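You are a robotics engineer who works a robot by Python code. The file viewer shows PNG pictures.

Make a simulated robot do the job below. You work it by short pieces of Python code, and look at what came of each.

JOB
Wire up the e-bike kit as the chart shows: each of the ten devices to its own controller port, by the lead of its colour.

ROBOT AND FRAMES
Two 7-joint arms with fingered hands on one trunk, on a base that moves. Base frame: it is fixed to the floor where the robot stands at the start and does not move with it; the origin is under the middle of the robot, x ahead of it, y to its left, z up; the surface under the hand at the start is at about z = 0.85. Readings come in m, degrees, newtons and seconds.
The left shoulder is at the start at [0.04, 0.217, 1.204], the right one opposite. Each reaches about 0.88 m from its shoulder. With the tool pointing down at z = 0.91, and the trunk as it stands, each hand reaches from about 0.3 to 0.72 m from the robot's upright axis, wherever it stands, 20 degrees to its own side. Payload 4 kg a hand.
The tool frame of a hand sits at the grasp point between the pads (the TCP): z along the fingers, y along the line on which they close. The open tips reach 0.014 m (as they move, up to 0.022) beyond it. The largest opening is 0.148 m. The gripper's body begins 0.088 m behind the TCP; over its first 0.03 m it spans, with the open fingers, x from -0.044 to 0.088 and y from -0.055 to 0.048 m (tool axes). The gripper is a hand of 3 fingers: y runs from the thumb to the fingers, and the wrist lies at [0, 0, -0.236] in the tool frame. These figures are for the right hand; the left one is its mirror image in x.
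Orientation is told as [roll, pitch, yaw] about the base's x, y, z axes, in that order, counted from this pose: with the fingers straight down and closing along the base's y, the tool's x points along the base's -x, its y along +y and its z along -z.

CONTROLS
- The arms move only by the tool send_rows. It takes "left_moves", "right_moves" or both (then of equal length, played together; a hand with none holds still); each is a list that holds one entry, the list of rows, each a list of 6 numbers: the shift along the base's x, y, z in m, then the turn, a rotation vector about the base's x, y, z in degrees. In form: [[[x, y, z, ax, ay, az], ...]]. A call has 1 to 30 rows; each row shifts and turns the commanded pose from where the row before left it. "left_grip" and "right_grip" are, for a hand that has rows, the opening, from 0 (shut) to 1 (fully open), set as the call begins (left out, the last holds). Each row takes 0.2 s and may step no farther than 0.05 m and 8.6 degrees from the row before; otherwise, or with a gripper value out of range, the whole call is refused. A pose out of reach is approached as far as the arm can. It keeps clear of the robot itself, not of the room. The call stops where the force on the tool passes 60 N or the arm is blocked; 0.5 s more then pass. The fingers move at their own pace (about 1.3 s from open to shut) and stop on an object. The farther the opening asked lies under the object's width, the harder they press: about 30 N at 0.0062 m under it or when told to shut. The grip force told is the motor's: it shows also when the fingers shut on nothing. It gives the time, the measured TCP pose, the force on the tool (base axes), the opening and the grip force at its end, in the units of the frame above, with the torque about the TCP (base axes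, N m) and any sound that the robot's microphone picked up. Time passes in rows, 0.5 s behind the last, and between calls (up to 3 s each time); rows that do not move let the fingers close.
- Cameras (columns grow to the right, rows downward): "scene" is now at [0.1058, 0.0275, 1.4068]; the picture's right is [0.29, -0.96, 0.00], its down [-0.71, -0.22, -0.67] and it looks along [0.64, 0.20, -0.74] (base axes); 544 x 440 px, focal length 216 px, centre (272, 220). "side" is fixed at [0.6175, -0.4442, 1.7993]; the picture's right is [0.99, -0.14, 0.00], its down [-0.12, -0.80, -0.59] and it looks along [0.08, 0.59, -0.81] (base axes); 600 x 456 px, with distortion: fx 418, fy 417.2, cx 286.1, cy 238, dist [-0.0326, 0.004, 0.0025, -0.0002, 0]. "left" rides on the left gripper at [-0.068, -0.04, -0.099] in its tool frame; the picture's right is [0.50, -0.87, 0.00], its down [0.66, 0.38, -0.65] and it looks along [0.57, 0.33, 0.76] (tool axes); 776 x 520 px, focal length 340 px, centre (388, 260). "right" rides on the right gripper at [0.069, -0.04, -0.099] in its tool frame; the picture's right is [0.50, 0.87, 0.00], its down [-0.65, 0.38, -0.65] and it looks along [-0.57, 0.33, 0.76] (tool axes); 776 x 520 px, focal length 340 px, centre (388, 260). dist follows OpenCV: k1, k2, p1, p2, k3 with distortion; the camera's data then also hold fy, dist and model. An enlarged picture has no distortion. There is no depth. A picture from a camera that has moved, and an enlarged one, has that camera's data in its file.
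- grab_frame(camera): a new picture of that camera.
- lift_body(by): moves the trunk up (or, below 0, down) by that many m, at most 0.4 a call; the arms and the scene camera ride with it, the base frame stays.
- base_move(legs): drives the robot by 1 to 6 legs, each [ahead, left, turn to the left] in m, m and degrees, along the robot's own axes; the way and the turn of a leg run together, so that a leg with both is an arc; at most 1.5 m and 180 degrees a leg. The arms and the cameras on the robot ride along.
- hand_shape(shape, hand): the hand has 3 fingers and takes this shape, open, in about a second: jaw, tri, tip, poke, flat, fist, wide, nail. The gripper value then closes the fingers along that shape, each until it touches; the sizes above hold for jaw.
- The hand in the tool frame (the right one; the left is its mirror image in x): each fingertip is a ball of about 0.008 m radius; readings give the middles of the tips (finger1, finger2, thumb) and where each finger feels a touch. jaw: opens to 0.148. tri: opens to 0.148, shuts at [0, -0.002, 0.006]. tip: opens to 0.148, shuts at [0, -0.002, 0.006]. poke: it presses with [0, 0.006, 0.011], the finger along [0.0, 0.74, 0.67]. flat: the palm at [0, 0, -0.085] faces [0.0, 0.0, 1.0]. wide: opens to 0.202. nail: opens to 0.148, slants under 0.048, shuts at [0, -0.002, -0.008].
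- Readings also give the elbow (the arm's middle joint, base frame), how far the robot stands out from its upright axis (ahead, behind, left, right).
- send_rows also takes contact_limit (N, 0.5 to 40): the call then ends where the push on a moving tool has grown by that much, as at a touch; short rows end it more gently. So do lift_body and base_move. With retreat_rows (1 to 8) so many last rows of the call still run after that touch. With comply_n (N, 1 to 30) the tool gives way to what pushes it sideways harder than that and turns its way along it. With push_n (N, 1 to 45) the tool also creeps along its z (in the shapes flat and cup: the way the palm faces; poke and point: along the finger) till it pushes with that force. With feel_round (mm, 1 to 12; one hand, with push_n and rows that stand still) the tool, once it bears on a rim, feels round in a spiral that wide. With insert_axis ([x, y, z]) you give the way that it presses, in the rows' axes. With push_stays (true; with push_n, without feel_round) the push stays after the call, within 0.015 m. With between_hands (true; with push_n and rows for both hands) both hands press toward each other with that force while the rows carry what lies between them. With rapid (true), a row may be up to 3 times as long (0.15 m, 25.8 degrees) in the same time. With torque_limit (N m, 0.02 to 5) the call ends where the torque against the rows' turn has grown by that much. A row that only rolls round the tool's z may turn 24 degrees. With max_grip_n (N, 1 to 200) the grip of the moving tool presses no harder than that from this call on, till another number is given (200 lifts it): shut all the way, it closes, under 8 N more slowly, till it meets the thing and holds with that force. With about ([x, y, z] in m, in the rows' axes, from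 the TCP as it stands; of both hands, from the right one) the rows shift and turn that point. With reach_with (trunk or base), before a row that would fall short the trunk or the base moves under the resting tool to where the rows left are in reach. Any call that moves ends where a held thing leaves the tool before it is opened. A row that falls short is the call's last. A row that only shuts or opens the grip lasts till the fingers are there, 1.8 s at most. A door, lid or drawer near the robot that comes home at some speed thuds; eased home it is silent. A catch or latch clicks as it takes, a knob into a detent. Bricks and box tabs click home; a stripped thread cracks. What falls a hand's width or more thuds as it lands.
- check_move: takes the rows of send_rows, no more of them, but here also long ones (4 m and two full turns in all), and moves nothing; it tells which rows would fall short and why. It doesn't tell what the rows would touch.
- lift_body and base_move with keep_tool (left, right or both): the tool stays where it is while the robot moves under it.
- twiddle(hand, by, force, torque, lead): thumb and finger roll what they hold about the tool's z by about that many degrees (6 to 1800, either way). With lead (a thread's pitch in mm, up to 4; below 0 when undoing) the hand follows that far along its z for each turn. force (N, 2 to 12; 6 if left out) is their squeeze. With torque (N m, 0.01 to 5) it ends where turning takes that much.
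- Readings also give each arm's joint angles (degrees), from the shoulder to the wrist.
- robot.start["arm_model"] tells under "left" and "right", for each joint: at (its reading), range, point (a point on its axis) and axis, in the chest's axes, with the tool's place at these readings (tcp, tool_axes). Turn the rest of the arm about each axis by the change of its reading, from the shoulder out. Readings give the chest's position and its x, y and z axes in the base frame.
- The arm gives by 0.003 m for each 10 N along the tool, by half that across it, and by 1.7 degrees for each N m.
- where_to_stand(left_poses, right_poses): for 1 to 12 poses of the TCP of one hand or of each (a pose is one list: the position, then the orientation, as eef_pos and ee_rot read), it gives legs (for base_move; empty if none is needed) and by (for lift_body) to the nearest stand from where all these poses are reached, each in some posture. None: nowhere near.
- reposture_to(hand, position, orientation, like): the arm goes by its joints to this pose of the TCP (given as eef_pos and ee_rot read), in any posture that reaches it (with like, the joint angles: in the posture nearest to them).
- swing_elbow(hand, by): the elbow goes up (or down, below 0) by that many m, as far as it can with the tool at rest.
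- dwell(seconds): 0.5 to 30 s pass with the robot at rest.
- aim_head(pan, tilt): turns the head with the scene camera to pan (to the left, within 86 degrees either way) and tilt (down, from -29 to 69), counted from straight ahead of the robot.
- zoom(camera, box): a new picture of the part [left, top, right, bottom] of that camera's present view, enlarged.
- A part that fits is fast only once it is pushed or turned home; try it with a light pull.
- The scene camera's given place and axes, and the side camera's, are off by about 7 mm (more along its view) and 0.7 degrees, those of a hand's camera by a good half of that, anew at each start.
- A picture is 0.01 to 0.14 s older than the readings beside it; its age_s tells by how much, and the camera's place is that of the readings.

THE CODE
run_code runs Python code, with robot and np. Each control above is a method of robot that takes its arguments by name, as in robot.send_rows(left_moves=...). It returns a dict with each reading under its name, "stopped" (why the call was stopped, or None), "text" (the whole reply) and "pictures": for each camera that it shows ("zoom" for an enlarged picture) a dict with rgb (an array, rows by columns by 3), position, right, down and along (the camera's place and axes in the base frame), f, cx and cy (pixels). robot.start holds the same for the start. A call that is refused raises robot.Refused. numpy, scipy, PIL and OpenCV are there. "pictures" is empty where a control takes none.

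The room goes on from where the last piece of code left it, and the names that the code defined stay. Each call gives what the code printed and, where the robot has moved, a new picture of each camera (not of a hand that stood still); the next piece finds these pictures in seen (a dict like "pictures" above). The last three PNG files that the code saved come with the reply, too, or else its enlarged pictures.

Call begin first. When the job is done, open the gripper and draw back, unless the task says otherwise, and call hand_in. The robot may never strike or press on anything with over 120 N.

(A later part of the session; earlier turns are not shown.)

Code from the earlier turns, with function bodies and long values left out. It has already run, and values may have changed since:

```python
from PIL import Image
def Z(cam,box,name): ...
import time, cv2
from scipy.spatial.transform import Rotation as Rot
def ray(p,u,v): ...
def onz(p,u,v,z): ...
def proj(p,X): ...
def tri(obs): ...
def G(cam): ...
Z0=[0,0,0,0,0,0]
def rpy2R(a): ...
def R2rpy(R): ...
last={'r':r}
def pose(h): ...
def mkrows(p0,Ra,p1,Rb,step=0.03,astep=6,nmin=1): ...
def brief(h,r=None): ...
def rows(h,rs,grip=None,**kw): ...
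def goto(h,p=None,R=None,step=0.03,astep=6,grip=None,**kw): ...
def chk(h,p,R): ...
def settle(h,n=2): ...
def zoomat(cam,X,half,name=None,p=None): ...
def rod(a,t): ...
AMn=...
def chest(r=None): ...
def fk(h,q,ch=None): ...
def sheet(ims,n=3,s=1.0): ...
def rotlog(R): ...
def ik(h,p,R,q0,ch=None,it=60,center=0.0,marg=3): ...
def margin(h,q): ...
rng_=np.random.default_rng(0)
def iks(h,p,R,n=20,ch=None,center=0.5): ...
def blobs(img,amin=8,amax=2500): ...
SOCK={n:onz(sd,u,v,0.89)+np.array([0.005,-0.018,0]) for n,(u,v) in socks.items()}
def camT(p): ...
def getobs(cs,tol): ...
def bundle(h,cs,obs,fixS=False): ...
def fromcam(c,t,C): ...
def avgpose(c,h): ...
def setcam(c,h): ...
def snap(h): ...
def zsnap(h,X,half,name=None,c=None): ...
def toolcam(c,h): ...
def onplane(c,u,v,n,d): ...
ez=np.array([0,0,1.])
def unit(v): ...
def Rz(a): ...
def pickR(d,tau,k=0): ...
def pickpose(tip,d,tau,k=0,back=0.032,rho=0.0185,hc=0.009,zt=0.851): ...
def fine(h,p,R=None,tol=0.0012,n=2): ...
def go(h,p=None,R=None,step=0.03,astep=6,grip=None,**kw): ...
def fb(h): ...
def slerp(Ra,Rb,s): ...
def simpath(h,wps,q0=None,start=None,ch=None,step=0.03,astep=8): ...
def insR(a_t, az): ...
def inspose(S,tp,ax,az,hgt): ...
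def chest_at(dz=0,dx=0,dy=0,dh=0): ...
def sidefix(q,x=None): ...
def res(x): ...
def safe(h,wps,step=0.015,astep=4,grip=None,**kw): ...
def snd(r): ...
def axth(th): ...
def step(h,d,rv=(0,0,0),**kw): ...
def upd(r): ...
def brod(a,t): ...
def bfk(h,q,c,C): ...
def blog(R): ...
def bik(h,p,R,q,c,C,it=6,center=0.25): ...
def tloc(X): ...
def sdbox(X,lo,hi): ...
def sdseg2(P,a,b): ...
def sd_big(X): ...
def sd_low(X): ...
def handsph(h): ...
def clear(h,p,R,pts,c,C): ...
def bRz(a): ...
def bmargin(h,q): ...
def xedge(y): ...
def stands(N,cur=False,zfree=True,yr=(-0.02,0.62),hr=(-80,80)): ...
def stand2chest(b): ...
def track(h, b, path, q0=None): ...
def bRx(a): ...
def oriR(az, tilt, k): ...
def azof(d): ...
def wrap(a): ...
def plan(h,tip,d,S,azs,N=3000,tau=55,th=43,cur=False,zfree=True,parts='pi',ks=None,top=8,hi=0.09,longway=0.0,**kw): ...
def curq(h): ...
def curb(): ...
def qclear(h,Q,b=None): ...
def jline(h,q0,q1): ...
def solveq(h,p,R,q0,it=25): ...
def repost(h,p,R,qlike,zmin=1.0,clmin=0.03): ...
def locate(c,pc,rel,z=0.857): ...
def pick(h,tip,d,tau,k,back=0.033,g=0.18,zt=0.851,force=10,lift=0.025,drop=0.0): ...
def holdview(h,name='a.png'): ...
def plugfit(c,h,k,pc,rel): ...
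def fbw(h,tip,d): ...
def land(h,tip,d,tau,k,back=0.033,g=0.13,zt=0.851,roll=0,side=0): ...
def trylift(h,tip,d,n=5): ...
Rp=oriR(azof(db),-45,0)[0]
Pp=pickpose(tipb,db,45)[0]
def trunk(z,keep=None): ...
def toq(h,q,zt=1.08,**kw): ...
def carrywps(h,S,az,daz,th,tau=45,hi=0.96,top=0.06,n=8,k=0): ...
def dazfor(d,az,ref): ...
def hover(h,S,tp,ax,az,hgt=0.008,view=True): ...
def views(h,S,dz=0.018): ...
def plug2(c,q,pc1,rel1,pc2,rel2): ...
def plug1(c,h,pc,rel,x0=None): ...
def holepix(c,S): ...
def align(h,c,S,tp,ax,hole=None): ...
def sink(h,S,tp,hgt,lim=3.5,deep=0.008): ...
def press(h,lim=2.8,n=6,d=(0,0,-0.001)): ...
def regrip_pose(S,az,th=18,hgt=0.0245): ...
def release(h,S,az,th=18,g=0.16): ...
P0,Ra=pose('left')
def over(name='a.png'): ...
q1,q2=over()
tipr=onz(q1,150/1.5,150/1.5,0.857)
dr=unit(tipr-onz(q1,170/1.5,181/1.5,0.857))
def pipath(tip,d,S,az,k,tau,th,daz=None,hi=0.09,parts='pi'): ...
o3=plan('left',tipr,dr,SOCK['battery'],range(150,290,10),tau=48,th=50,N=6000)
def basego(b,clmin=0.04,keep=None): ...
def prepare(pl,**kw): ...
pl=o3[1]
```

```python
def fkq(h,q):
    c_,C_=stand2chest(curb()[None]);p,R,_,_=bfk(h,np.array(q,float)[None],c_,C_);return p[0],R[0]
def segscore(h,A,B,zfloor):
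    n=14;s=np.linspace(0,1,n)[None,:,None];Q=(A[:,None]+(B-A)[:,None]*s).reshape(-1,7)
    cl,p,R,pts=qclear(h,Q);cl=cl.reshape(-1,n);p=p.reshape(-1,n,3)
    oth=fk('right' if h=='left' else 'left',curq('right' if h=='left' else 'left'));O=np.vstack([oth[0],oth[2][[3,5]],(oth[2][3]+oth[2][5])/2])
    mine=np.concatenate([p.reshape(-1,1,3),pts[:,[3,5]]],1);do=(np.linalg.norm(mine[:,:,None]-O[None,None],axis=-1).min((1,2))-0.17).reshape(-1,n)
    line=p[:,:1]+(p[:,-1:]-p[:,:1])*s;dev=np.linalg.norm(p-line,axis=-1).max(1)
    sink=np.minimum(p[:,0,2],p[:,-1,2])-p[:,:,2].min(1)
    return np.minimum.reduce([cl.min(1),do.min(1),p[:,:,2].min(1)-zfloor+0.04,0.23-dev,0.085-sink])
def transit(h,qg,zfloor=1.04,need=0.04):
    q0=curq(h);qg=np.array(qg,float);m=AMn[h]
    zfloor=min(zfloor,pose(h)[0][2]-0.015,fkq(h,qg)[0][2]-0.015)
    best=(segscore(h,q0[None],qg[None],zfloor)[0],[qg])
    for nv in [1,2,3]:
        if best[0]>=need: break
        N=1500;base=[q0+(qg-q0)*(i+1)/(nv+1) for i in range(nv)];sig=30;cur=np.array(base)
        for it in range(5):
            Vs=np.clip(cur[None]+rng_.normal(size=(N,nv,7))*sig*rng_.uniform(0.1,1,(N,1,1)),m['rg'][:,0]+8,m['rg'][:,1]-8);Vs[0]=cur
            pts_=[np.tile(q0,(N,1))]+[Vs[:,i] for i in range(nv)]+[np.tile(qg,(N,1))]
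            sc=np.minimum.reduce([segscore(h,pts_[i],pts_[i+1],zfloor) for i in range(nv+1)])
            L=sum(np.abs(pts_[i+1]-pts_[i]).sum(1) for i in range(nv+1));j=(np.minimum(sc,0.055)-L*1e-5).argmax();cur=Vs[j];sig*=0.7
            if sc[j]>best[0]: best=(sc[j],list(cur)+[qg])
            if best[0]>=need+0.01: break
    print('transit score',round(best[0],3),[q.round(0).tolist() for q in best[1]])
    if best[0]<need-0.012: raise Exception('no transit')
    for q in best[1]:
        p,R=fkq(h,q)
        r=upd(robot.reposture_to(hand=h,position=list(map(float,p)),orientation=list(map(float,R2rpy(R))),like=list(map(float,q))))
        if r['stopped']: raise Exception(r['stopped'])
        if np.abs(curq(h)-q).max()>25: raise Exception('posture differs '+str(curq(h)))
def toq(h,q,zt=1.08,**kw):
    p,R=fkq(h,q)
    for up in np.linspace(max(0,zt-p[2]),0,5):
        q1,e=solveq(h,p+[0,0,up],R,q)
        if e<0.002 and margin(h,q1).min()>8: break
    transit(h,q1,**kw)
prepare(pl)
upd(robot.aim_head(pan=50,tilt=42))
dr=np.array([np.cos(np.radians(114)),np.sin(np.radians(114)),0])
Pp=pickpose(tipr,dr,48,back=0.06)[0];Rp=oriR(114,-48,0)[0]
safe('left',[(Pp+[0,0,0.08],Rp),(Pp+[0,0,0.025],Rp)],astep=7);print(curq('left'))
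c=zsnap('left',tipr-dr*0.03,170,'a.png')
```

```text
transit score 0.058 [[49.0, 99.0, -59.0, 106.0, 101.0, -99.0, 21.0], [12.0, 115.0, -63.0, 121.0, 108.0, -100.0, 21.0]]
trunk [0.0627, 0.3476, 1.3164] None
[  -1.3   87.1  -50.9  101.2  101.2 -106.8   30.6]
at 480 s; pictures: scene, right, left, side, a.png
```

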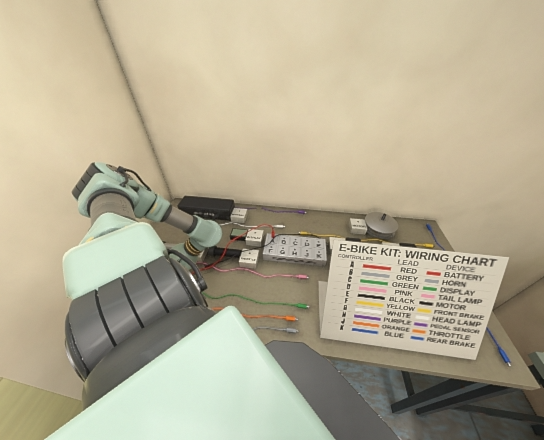

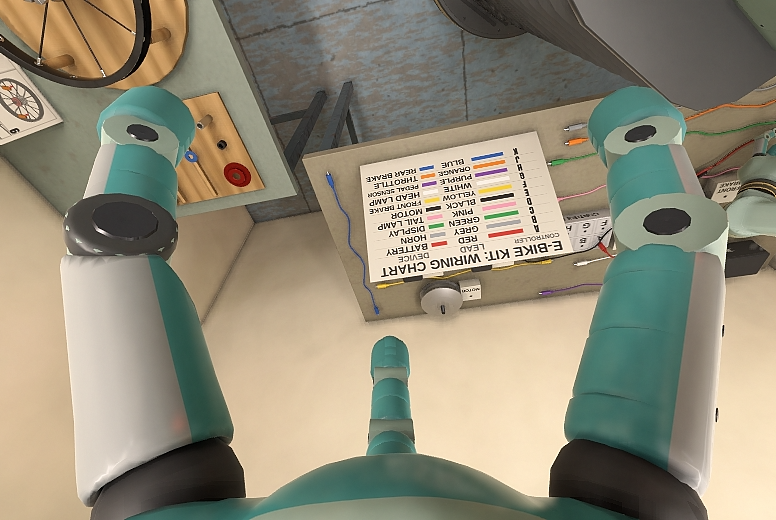

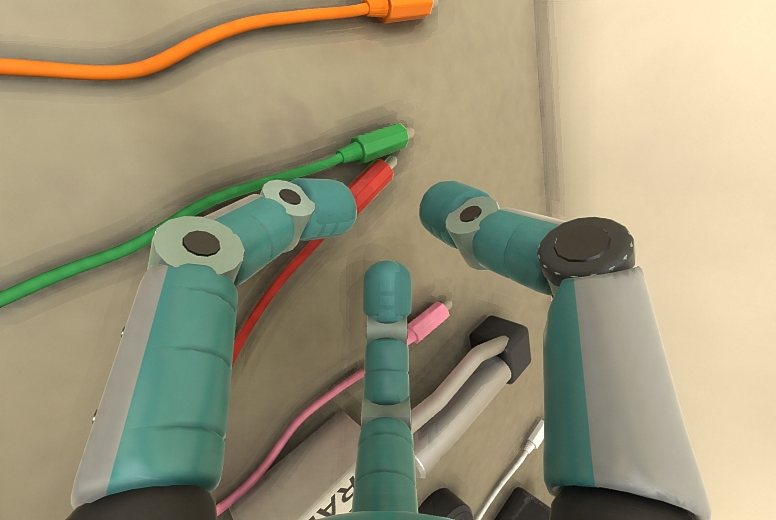

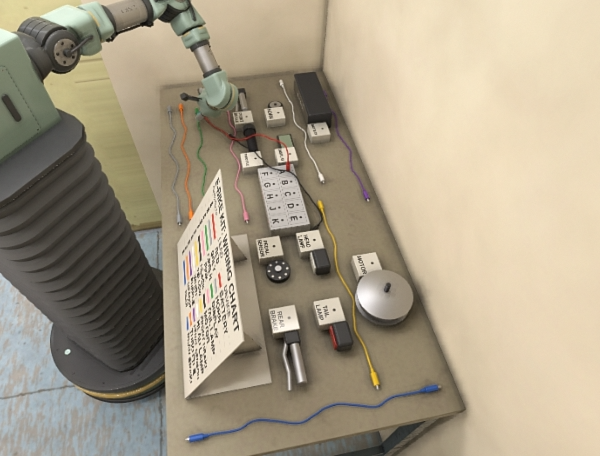

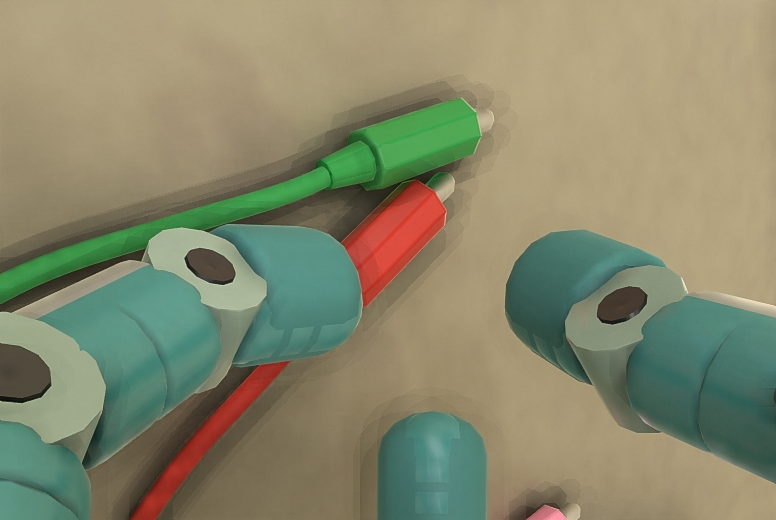

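```python
def ortho(c,ctr,half=0.07,z=0.856,px=700,marks=()):
    # picture: right = -y, up = +x
    t=np.linspace(half,-half,px);Xg,Yg=np.meshgrid(ctr[0]+t,ctr[1]+t,indexing='ij')
    D=np.stack([Xg,Yg,np.full_like(Xg,z)],-1)-c['position'];w=D@c['along']
    x=(D@c['right'])/w;y=(D@c['down'])/w
    if 'dist' in c:
        k1,k2,p1,p2,k3=c['dist'];r2=x*x+y*y;s=1+k1*r2+k2*r2*r2
        x,y=x*s+2*p1*x*y+p2*(r2+2*x*x),y*s+p1*(r2+2*y*y)+2*p2*x*y
    u=np.where(w>0.01,c['cx']+c['f']*x-0.5,-9);v=c['cy']+c.get('fy',c['f'])*y-0.5
    im=cv2.remap(c['rgb'],u.astype(np.float32),v.astype(np.float32),cv2.INTER_CUBIC)
    f=lambda X:(int(round((ctr[1]+half-X[1])/(2*half)*px)),int(round((ctr[0]+half-X[0])/(2*half)*px)))
    st=0.02 if half<0.12 else 0.05
    for g in np.arange(np.ceil((ctr[0]-half)/st)*st,ctr[0]+half,st):
        v_=f([g,0])[1];cv2.line(im,(0,v_),(12,v_),(0,0,255),1);cv2.putText(im,'%.2f'%g,(14,v_+4),0,0.4,(0,0,255),1)
    for g in np.arange(np.ceil((ctr[1]-half)/st)*st,ctr[1]+half,st):
        u_=f([0,g])[0];cv2.line(im,(u_,px),(u_,px-12),(0,0,255),1);cv2.putText(im,'%.2f'%g,(u_-14,px-16),0,0.4,(0,0,255),1)
    for X,r_ in marks: cv2.circle(im,f(X),max(2,int(r_/(2*half)*px)),(255,0,255),1)
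    return im
A=onz(c,443,184,0.857);B=onz(c,268,372,0.856);dr=unit((A-B)*[1,1,0]);tipr=A+0.00275*dr;print(tipr,azof(dr),np.linalg.norm(A-B))
n=np.cross(ez,dr)
Image.fromarray(ortho(c,tipr-0.03*dr,marks=[(tipr-b*dr+s*0.018*n,0.009) for b in [0.03,0.07] for s in [1,-1]])).save('b.png')
land('left',tipr,dr,48,0,back=0.072,g=0.19)
rows('left',[[0,0,0.0005,0,0,0]]+[list(np.r_[dr*0.004,0,0,0])]*10+[Z0]*2);fbw('left',tipr,dr)
c=zsnap('left',tipr-dr*0.02,130,'a.png')
```

```text
[0.4913 0.8305 0.857 ] 113.65760877860579 0.058388929791722693
landed [ 0.0001  0.0009 -0.002 ]
  gap 0.0282 gf 0.2 Fz 2.4 tips [[18.8, 71.1, 7.4], [-18.9, 71.1, 7.2], [-0.2, 50.2, 31.3]] touch [[18.7, 71.3, -1.4], [-17.6, 67.5, -1.6], None]
  gap 0.0288 gf 0.1 Fz 2.2 tips [[19.9, 31.2, 6.7], [-20.6, 32.5, 7.2], [0.0, 10.9, 31.1]] touch [[18.4, 29.0, -2.0], None, None]
at 489 s; pictures: scene, left, side, b.png, a.png
```

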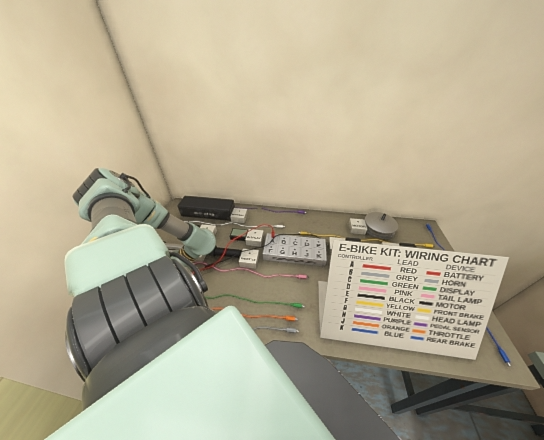

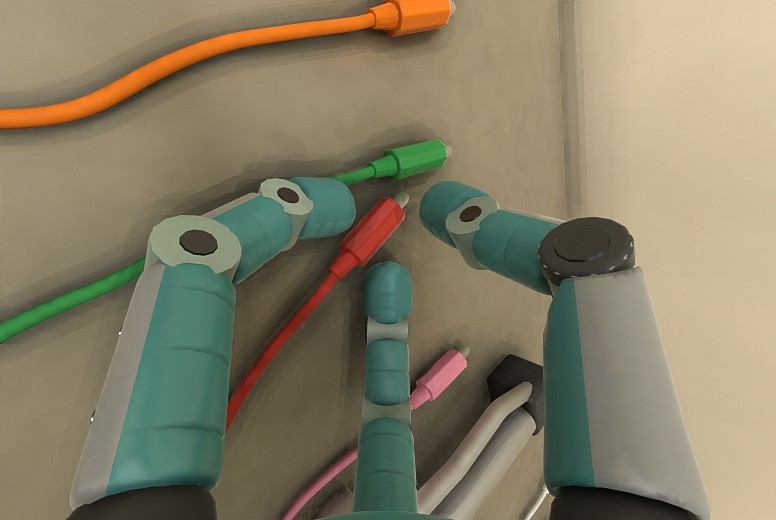

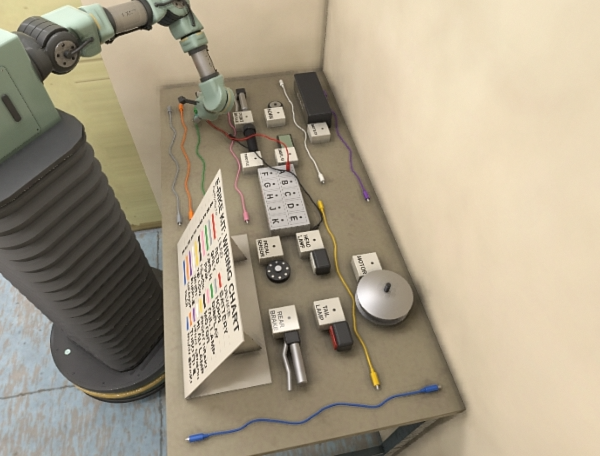

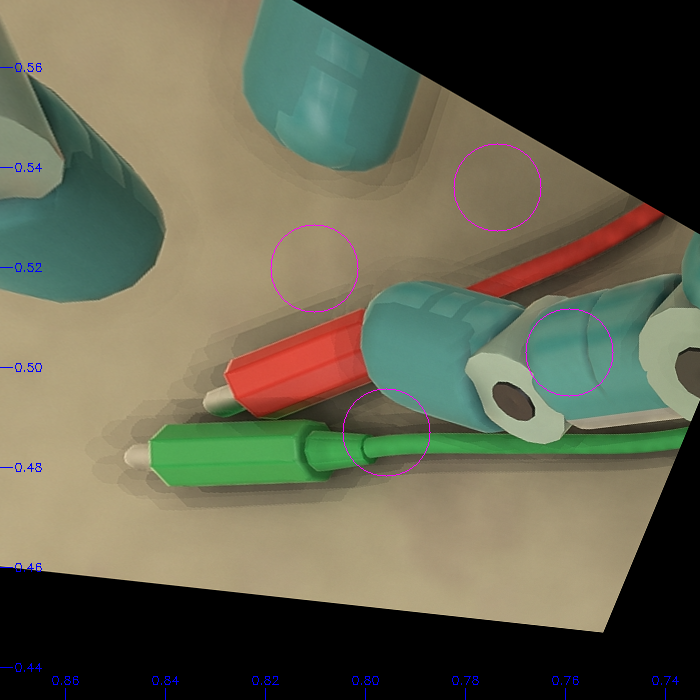

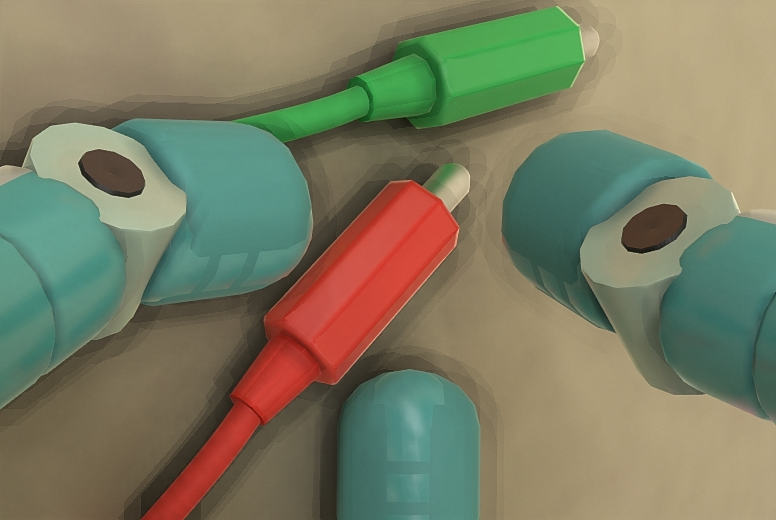

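```python
def closeup(h,tip,d,force=10):
    for g in [0.15,0.12,0.09,0.06,0]:
        rows(h,[Z0]*3,grip=g,max_grip_n=force)
    fbw(h,tip,d)
    for i in range(4):
        r=rows(h,[[0,0,0.002,0,0,0]]*2)
        if r['stopped']: break
    fbw(h,tip,d);T=last['r'].get(h+'_touch') or [None]*3
    ok=bool(T[0] and T[1]);print('HELD' if ok else 'NOT HELD');return ok
rows('left',[[0,0,0.0007,0,0,0]]+[Z0])
ok=closeup('left',tipr,dr)
c=holdview('left')
```

```text
gap 0.0116 gf 9.7 Fz 0.1 tips [[9.9, 26.8, 16.7], [-11.0, 28.1, 15.4], [-1.6, 22.8, 24.5]] touch [[5.7, 23.2, 11.7], [-6.7, 24.8, 10.6], None]
  gap 0.0116 gf 9.6 Fz 0.1 tips [[9.5, 25.9, 33.1], [-11.4, 27.2, 31.8], [-2.0, 21.9, 40.9]] touch [[5.5, 21.5, 27.0], [-7.8, 24.6, 26.4], None]
HELD
at 503 s; pictures: scene, left, side, a.png
```

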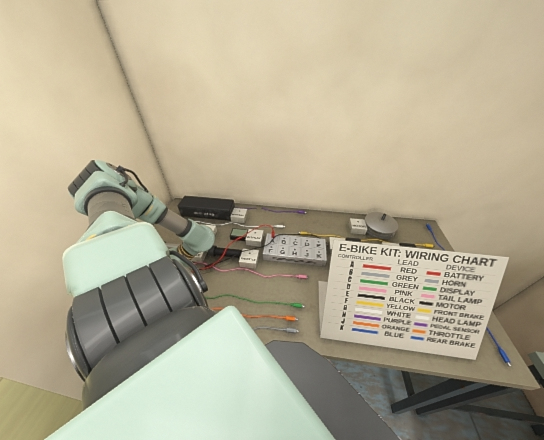

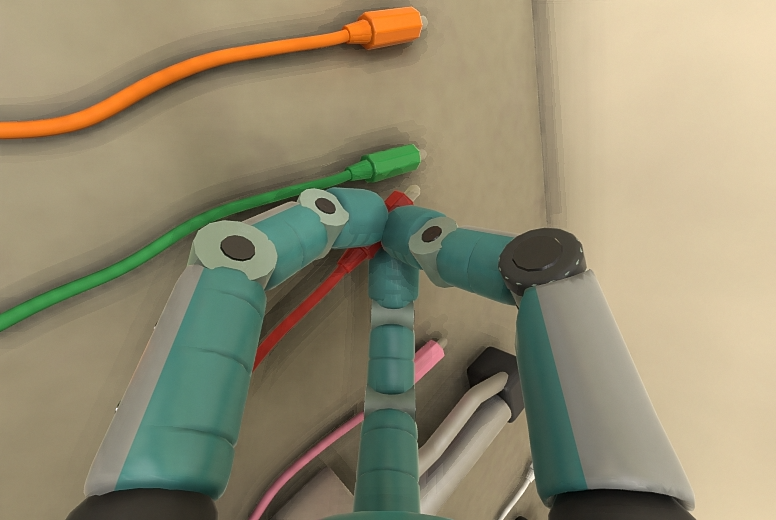

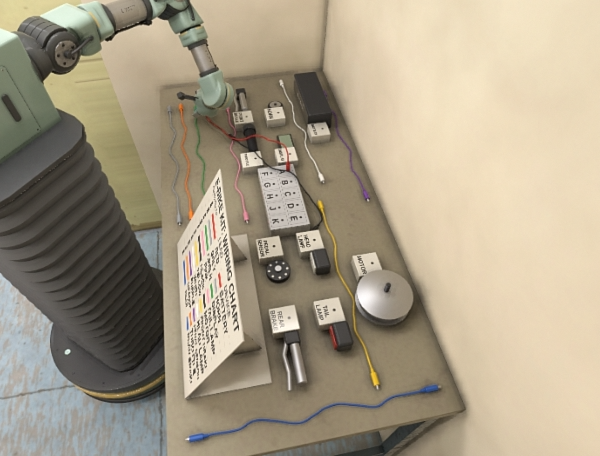

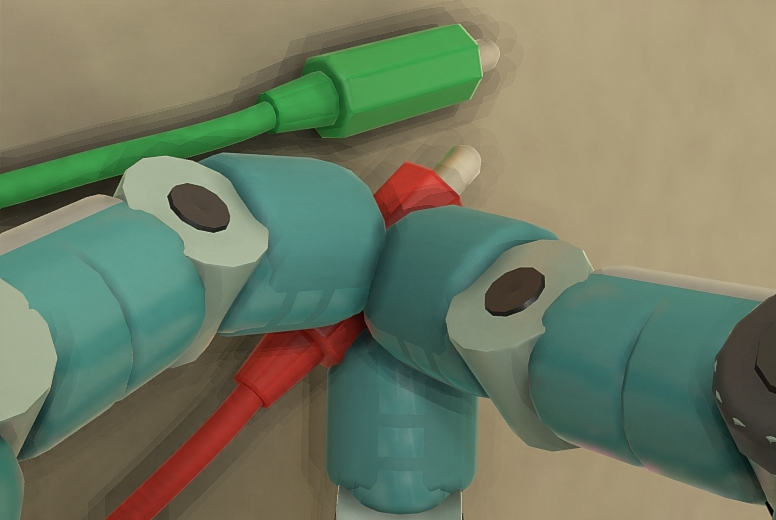

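```python
S=SOCK['battery'];az=200
safe('left',carrywps('left',S,az,dazfor(dr,az,90),50,tau=48,hi=0.99,top=0.07),step=0.012,astep=4);brief('left');fb('left');print(curq('left'))
c=holdview('left')
```

```text
left t 516.3 pos [0.8836, 0.6251, 0.9891] rot [50.0, -0.4, -70.1] F [0.3, 0.8, -0.3] gap 0.0116 gf 9.9 stop None
  gap 0.0116 gf 9.9 F [0.3, 0.8, -0.3] tips [[-0.0102, 0.0012, 0.0048], [0.0101, 0.004, 0.0043], [0.0006, -0.0063, 0.0021]] touch [[-0.006, 0.0042, 0.0108], [0.0057, 0.0052, 0.0112], None]
[ 19.8  76.5 -36.5  85.3  43.9 -68.5 105.2]
at 516 s; pictures: scene, left, side, a.png
```

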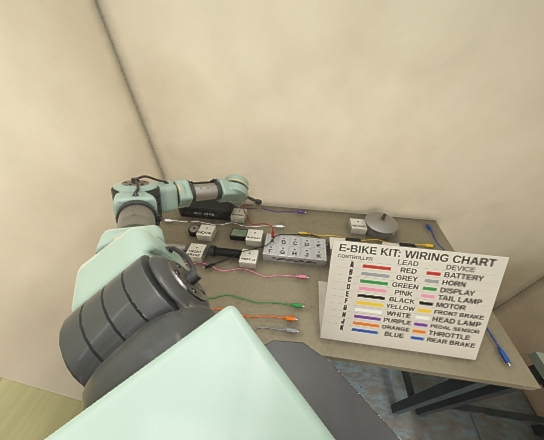

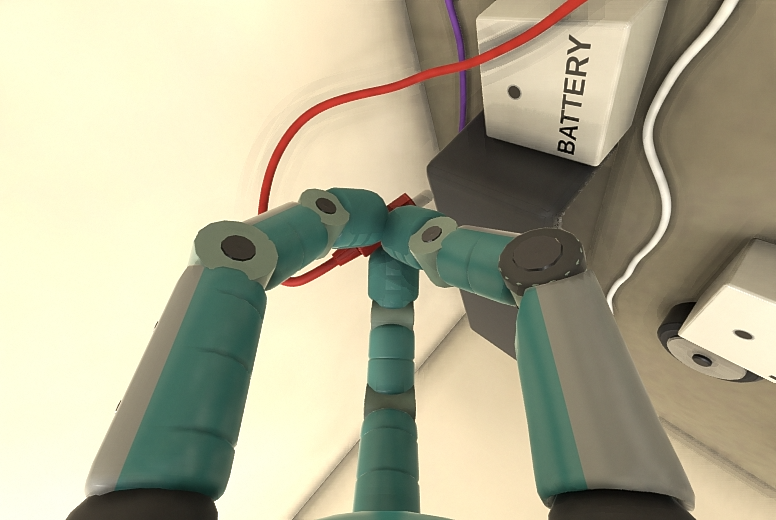

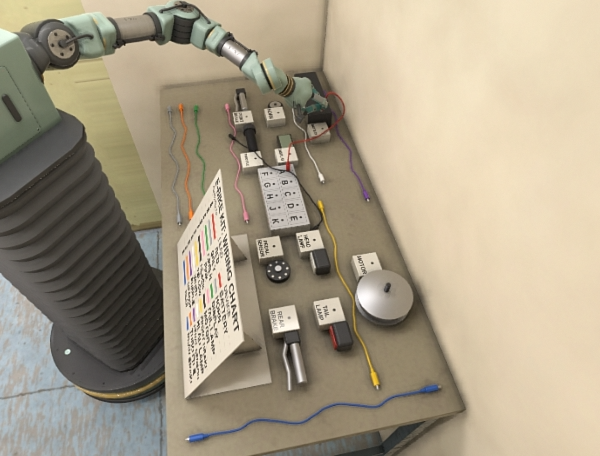

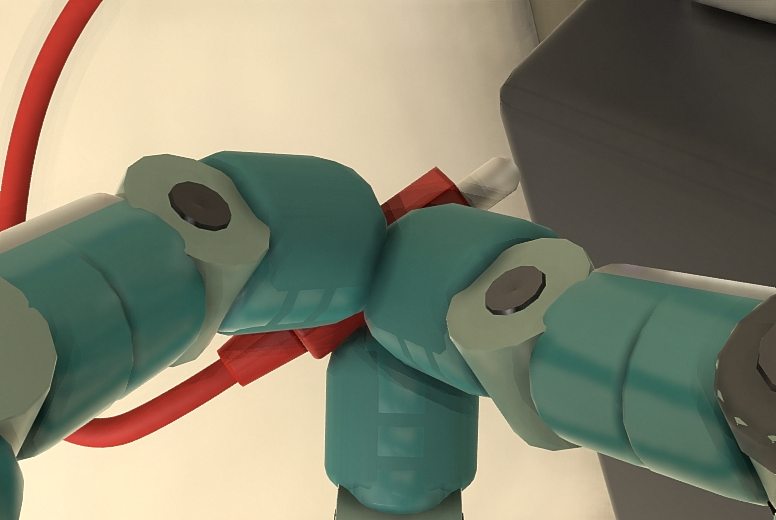

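```python
tp,ax=plug1(c,'left',(500,174),(230,368))
q=sidefix(zoomat('side',S+[0,-0.03,0.05],70,'b.png'))
P0,Ra=pose('left');print(Ra@ax,proj(q,P0+Ra@tp),proj(q,P0+Ra@(tp-0.048*ax)))
```

```text
tp [-0.0006 -0.0202  0.024 ] ax [-0.0058 -0.9397  0.342 ] theta 70.0 pinch from tip 0.0279
[-0.3174 -0.128  -0.9396] [277.8498 164.2908] [300.559  106.2209]
at 516 s; pictures: b.png
```

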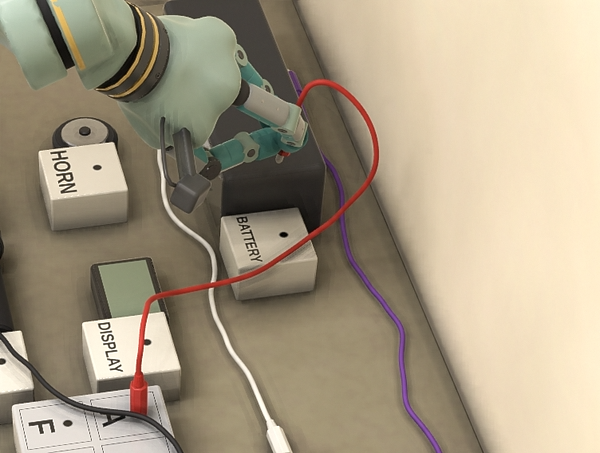

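```python
def hover2(h,S,tp,R,hgt=0.008):
    Pi=np.array(S)+[0,0,hgt]-R@tp;P0,Ra=pose(h);up=max(0,min(0.025,P0[2]-Pi[2]))
    safe(h,[(Pi+[0,0,up],R),(Pi,R)],step=0.008,astep=3);fine(h,Pi,R,tol=0.0007);brief(h);print(curq(h))
    return views(h,S)
c,q=hover2('left',S,tp,oriR(az,52,0)[0])
```

```text
left t 520.2 pos [0.8954, 0.6299, 0.9224] rot [52.2, -0.4, -70.1] F [-0.4, 1.1, 0.8] gap 0.0116 gf 9.4 stop None
[ 18.7  68.1 -37.3  74.2  31.4 -59.9 105. ]
hole [478.1258 175.1319] [286.5387 227.3084]
at 520 s; pictures: scene, left, side, a.png, b.png
```

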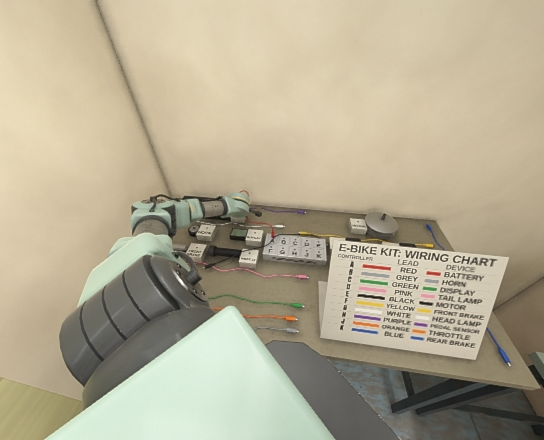

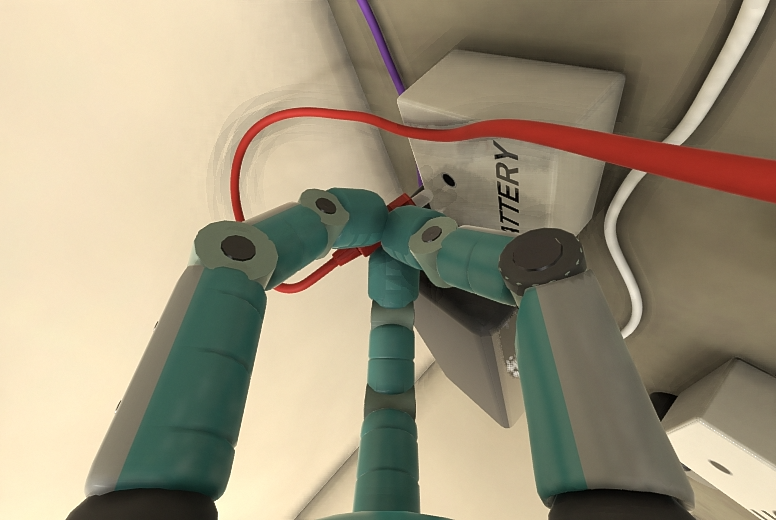

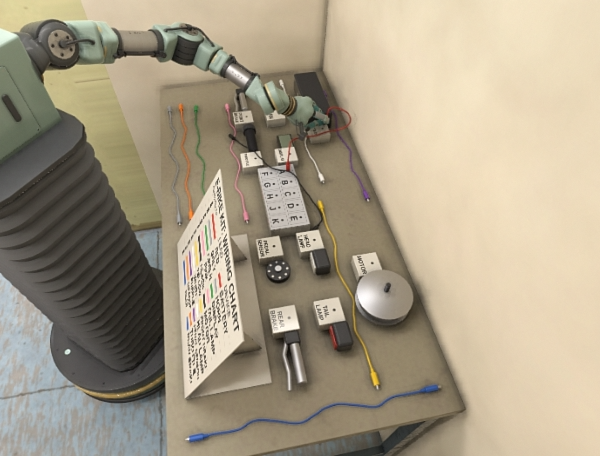

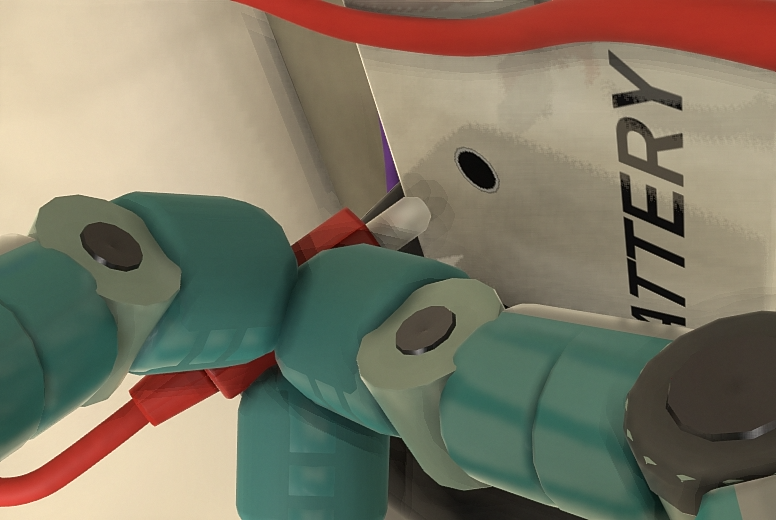

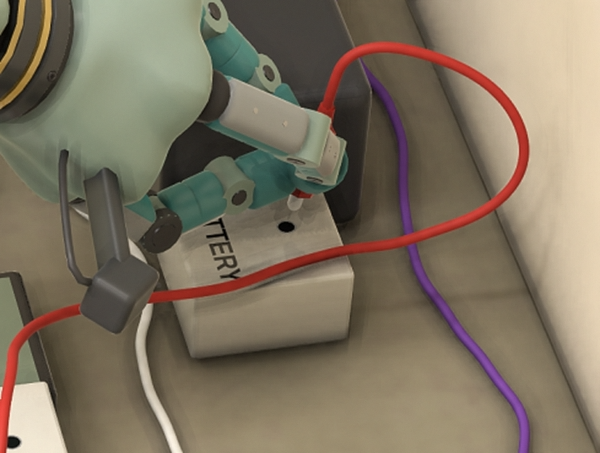

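```python
tp,ax=plug2(c,q,(413,215),(143,407),(294,203),(326,112))
plug1(c,'left',(413,215),(143,407))
def alignxy(h,c,S,tp,ax,hole):
    Hh=onz(c,*hole,S[2]);pw=c['P']+c['R']@(tp-0.00275*ax);dP=Hh-pw;dP[2]=0
    print('vs map',Hh-S,'pin centre - hole',pw-Hh)
    rows(h,[list(map(float,np.r_[dP/2,0,0,0]))]*2+[Z0]*2);return pw[2]-S[2]-0.00275
hg=alignxy('left',c,S,tp,ax,(477,170))
sink('left',S,tp,hg,lim=2.5,deep=0.006)
c,q=views('left',S)
```

```text
err 0.0006 0.0002 len 0.0473 world dir [-0.1968  0.0163 -0.9803] tp [ 0.0006 -0.02    0.0243] ax [ 0.0891 -0.8842  0.4585] theta 62.7
tp [-0.0001 -0.0205  0.0243] ax [-0.0008 -0.94    0.3411] theta 70.1 pinch from tip 0.0275
vs map [ 0.    -0.001  0.   ] pin centre - hole [0.0025 0.0011 0.0108]
stop stopped in row 9 (left hand): the held thing left the tool; the comman tip rel [-0.0009 -0.001  -0.0016] F [-0.3, 0.36, 0.29]
  gap 0.0115 gf 9.8 F [0.9, 0.1, -0.5] tips [[-0.0102, 0.0012, 0.0048], [0.0101, 0.004, 0.0043], [0.0006, -0.0063, 0.0021]] touch [[-0.0061, 0.004, 0.0112], [0.0064, 0.0047, 0.011], None]
hole [478.5933 174.2087] [286.5387 227.3084]
at 524 s; pictures: scene, left, side, a.png, b.png
```

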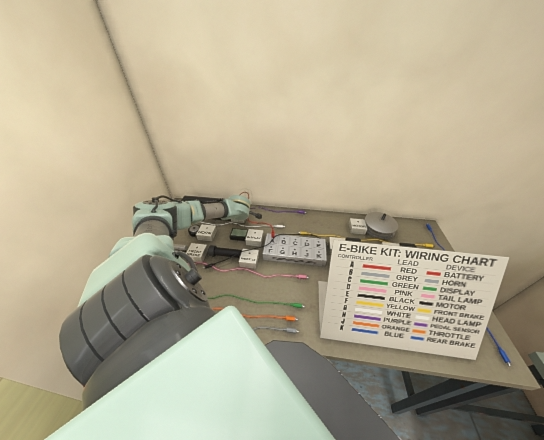

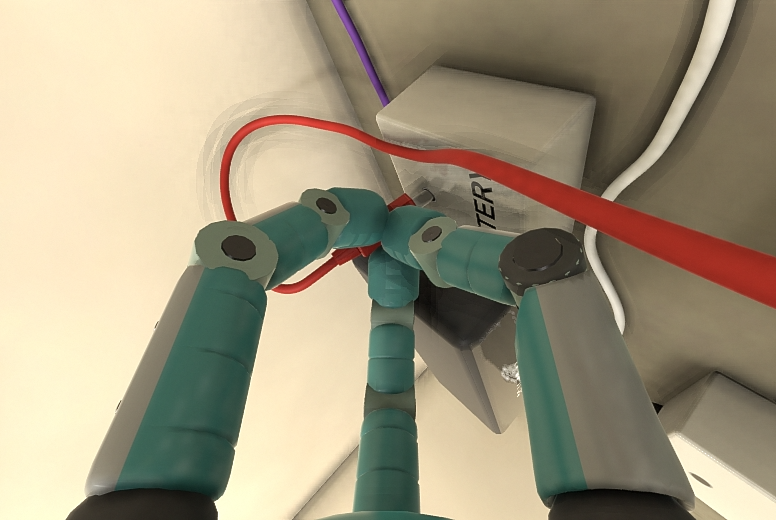

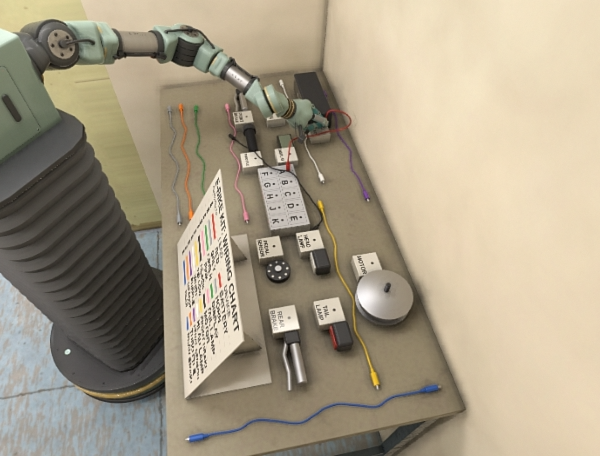

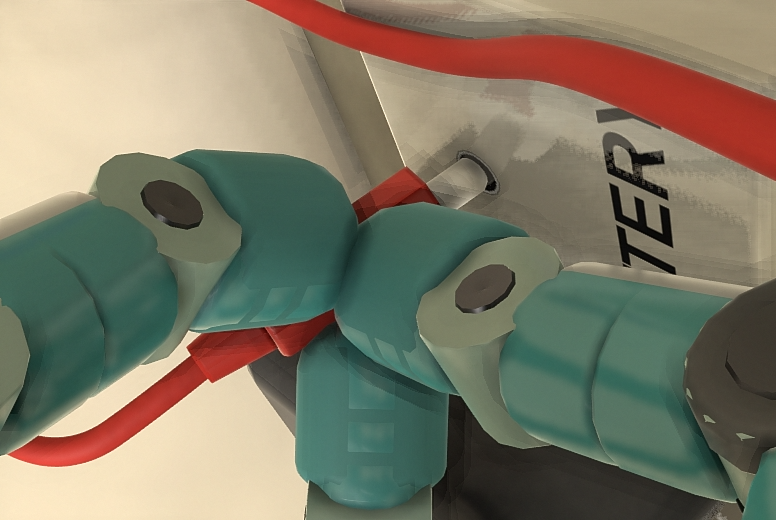

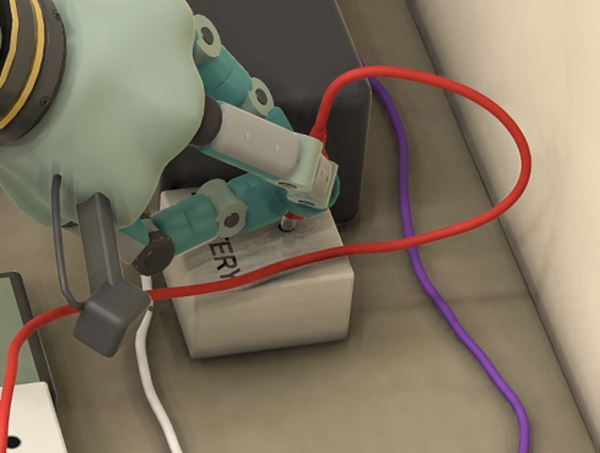

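```python
def qstep(h,d,rv=(0,0,0),about=None):
    d=np.array(d,float)
    if about is not None: d=d+about-Rot.from_rotvec(np.radians(rv)).as_matrix()@about
    r=upd(robot.send_rows(**{h+'_moves':[[list(map(float,np.r_[d,rv]))]]}));r2=upd(robot.dwell(seconds=0.5));return np.array(r2[h+'_mean force'])
PINCH=np.array([0,0.0045,0.011])
def servo(h,lat,rv=(0,0,0),n=6,Fz=1.8,maxdown=0.0012):
    F=np.array(last['r'].get(h+'_mean force',[0,0,0]))
    for i in range(n):
        dz=float(np.clip((F[2]-Fz)*0.0005,-maxdown,0.0015))
        F=qstep(h,np.array(lat)/n+[0,0,dz],np.array(rv,float)/n,pose(h)[1]@PINCH)
        print('  ',(pose(h)[0]+pose(h)[1]@PINCH-S).round(4),F)
W=np.array([np.cos(np.radians(az)),np.sin(np.radians(az)),0])
servo('left',[0,0,0],n=2)
servo('left',W*0.007,n=6)
c,q=views('left',S)
```

```text
[ 0.0033 -0.0007  0.0258] [0.1  0.72 1.38]
   [ 0.0032 -0.0008  0.0256] [0.37 0.26 1.99]
   [ 0.0013 -0.0007  0.0259] [0.54 0.48 1.59]
   [ 0.0002 -0.0013  0.0255] [0.77 0.46 0.79]
   [-0.0008 -0.0012  0.026 ] [ 0.12 -0.22  1.75]
   [-0.0011 -0.0016  0.0244] [ 0.22 -0.18  1.14]
   [-0.0037 -0.0019  0.0244] [ 0.21 -0.27  1.86]
   [-0.0042 -0.0025  0.0244] [-0.03  0.36  0.34]
hole [475.9692 178.1835] [286.5387 227.3084]
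at 535 s; pictures: scene, left, side, a.png, b.png
```

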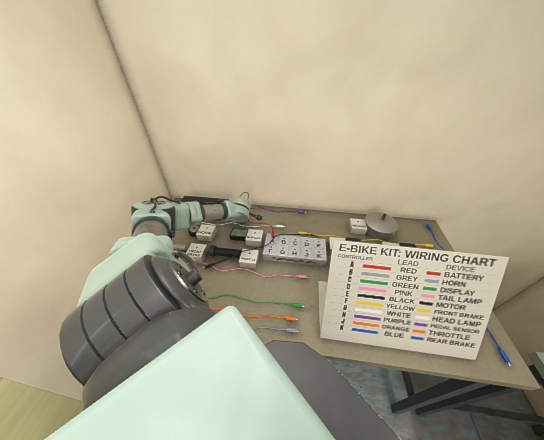

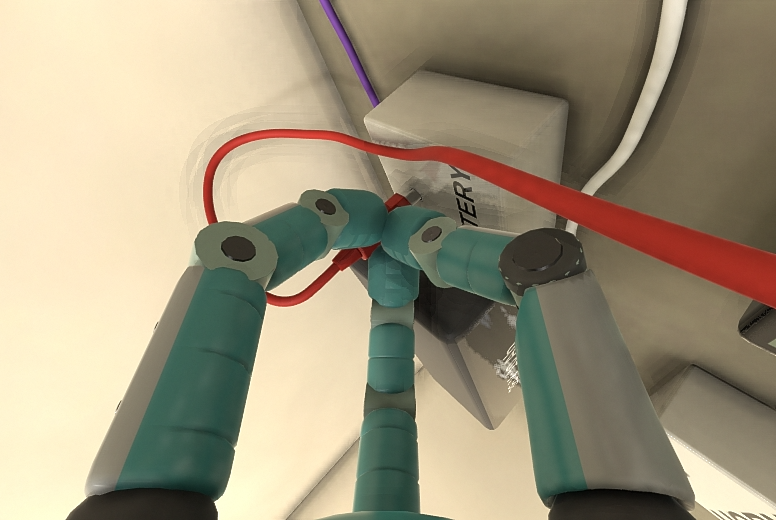

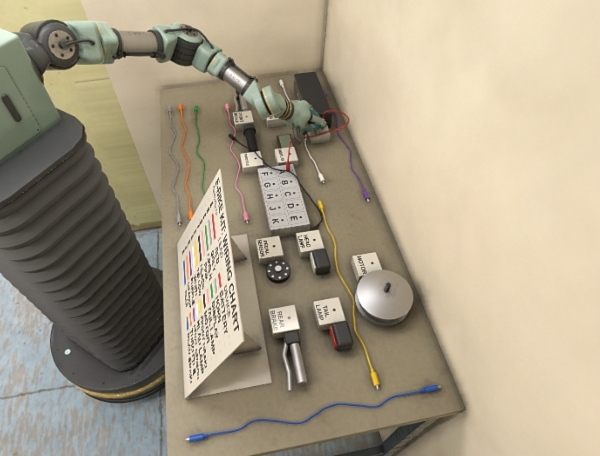

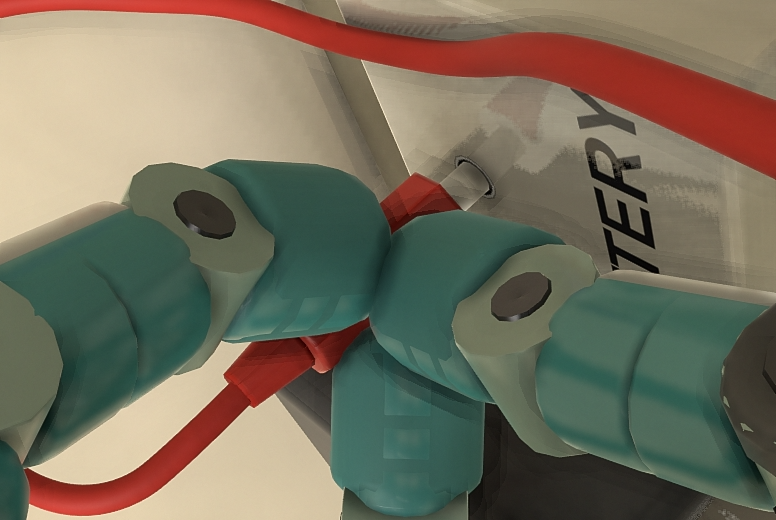

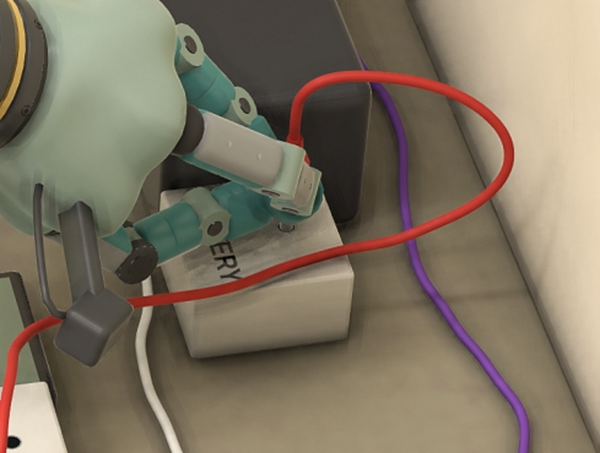

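```python
def standing(c,q,S,hole,r1,r2=None):
    Hh=onz(c,*hole,S[2])
    if r2 is not None:
        B,e=tri([(dict(c,position=c['position']+S-Hh),*r1),(q,*r2)]);print('relief rel',B-S,e,'depth',round(0.048-np.linalg.norm(B-S),4))
    o,d1=ray(c,*r1);v=o-Hh;t=-(v[:2]@d1[:2])/(d1[:2]@d1[:2]);B=v+t*d1;print('one view',B,'depth',round(0.048-B[2],4))
standing(c,q,S,(476,177),(238,394),(294,138))
def wiggle(h,Fz,rad=0.0012,n=8,maxdown=0.0015):
    F=np.array(last['r'].get(h+'_mean force',[0,0,0]));prev=np.zeros(3)
    for i in range(n+1):
        cur=rad*np.array([np.cos(i*2*np.pi/4),np.sin(i*2*np.pi/4),0])*(i<n)
        dz=float(np.clip((F[2]-Fz)*0.0005,-maxdown,0.0015));F=qstep(h,cur-prev+[0,0,dz]);prev=cur
        print('  ',(pose(h)[0]+pose(h)[1]@PINCH-S).round(4),F)
servo('left',W*0.001,n=2,Fz=2.5)
rows('left',[Z0],grip=0,max_grip_n=22);upd(robot.dwell(seconds=1));fb('left')
wiggle('left',6)
c,q=views('left',S)
```

```text
relief rel [-0.0011 -0.0034  0.046 ] [0.0002, 0.0002] depth 0.0019
one view [ 0.0009 -0.0008  0.0458] depth 0.0022
   [-0.0043 -0.003   0.0241] [-0.03  0.1   2.4 ]
   [-0.0043 -0.003   0.0241] [-0.13 -0.04  2.71]
  gap 0.0001 gf 21.7 F [-0.8, -0.7, 0.0] tips [[-0.0064, 0.0036, 0.0064], [0.0062, 0.0034, 0.0056], [-0.0006, -0.0072, 0.0059]] touch None
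   [-0.0038 -0.0051  0.0216] [-0.45 -0.17  0.03]
   [-0.0058 -0.0031  0.0199] [0.19 0.12 0.39]
   [-0.0063 -0.0047  0.0192] [-0.87 -0.24 -0.19]
   [-0.0045 -0.0045  0.0177] [-0.07 -0.06  0.02]
   [-0.0047 -0.0035  0.0158] [-0.04 -0.13  0.35]
   [-0.0036 -0.0032  0.0141] [0.33 0.11 0.04]
   [-0.0068 -0.0031  0.0124] [ 0.1  -0.34  0.11]
   [-0.0046 -0.0042  0.0099] [-0.22  0.02  0.19]
   [-0.0049 -0.0032  0.0106] [-0.12 -0.5   1.68]
hole [479.7333 173.9463] [286.5387 227.3084]
at 551 s; pictures: scene, left, side, a.png, b.png
```

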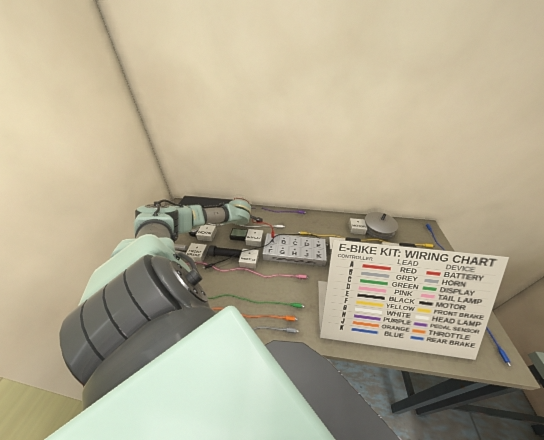

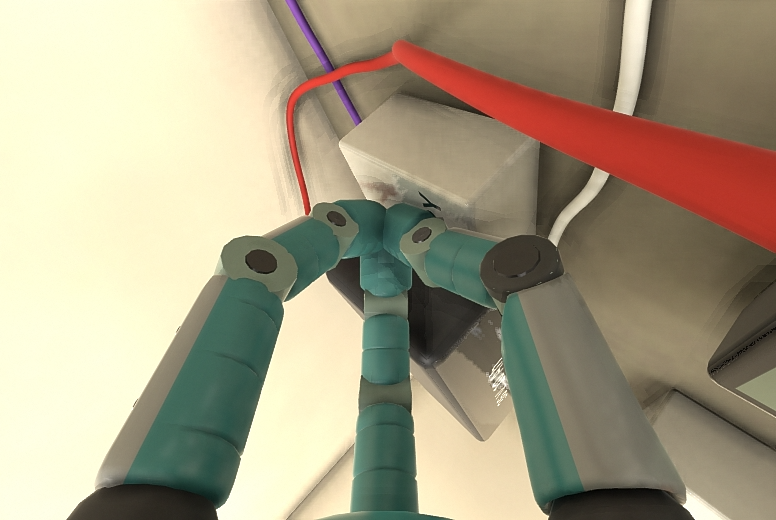

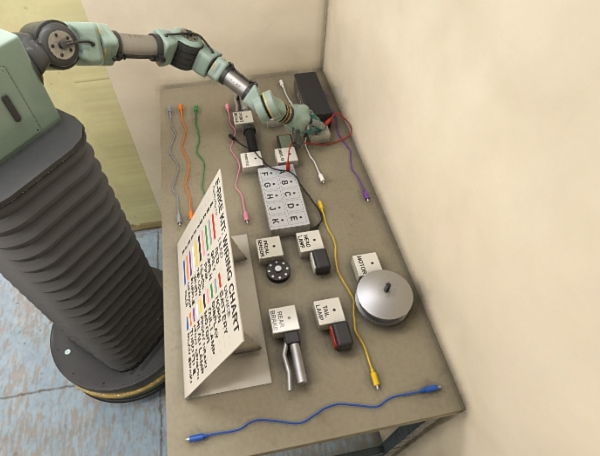

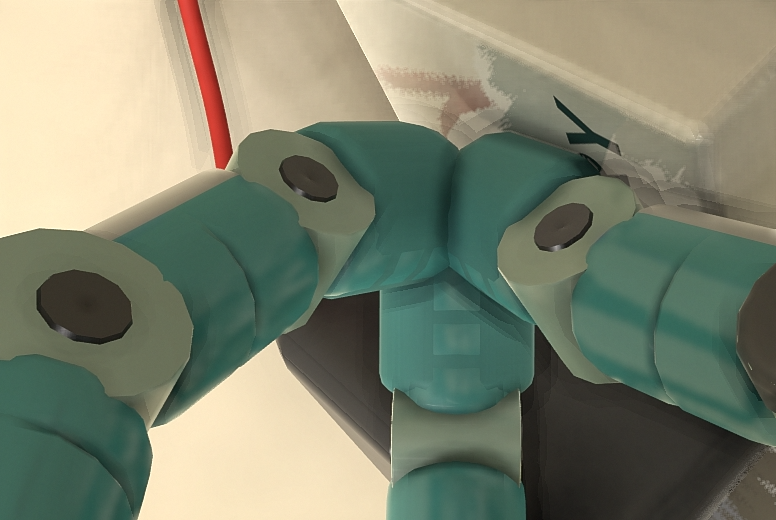

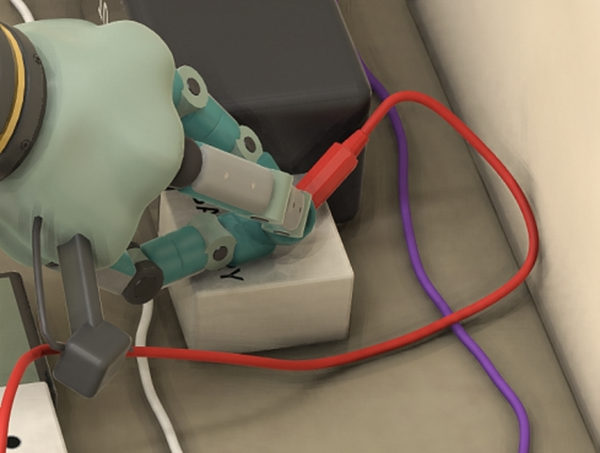

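```python
rows('left',[list(np.r_[W*0.004+[0,0,0.002],0,0,0])]*5+[list(np.r_[[0,0,0.004],0,0,0])]*4+[Z0]*2)
rows('left',[Z0]*3,grip=0.2,max_grip_n=10)
c,q=views('left',S)
```

```text
hole [465.7654 189.7762] [286.5387 227.3084]
at 555 s; pictures: scene, left, side, a.png, b.png
```

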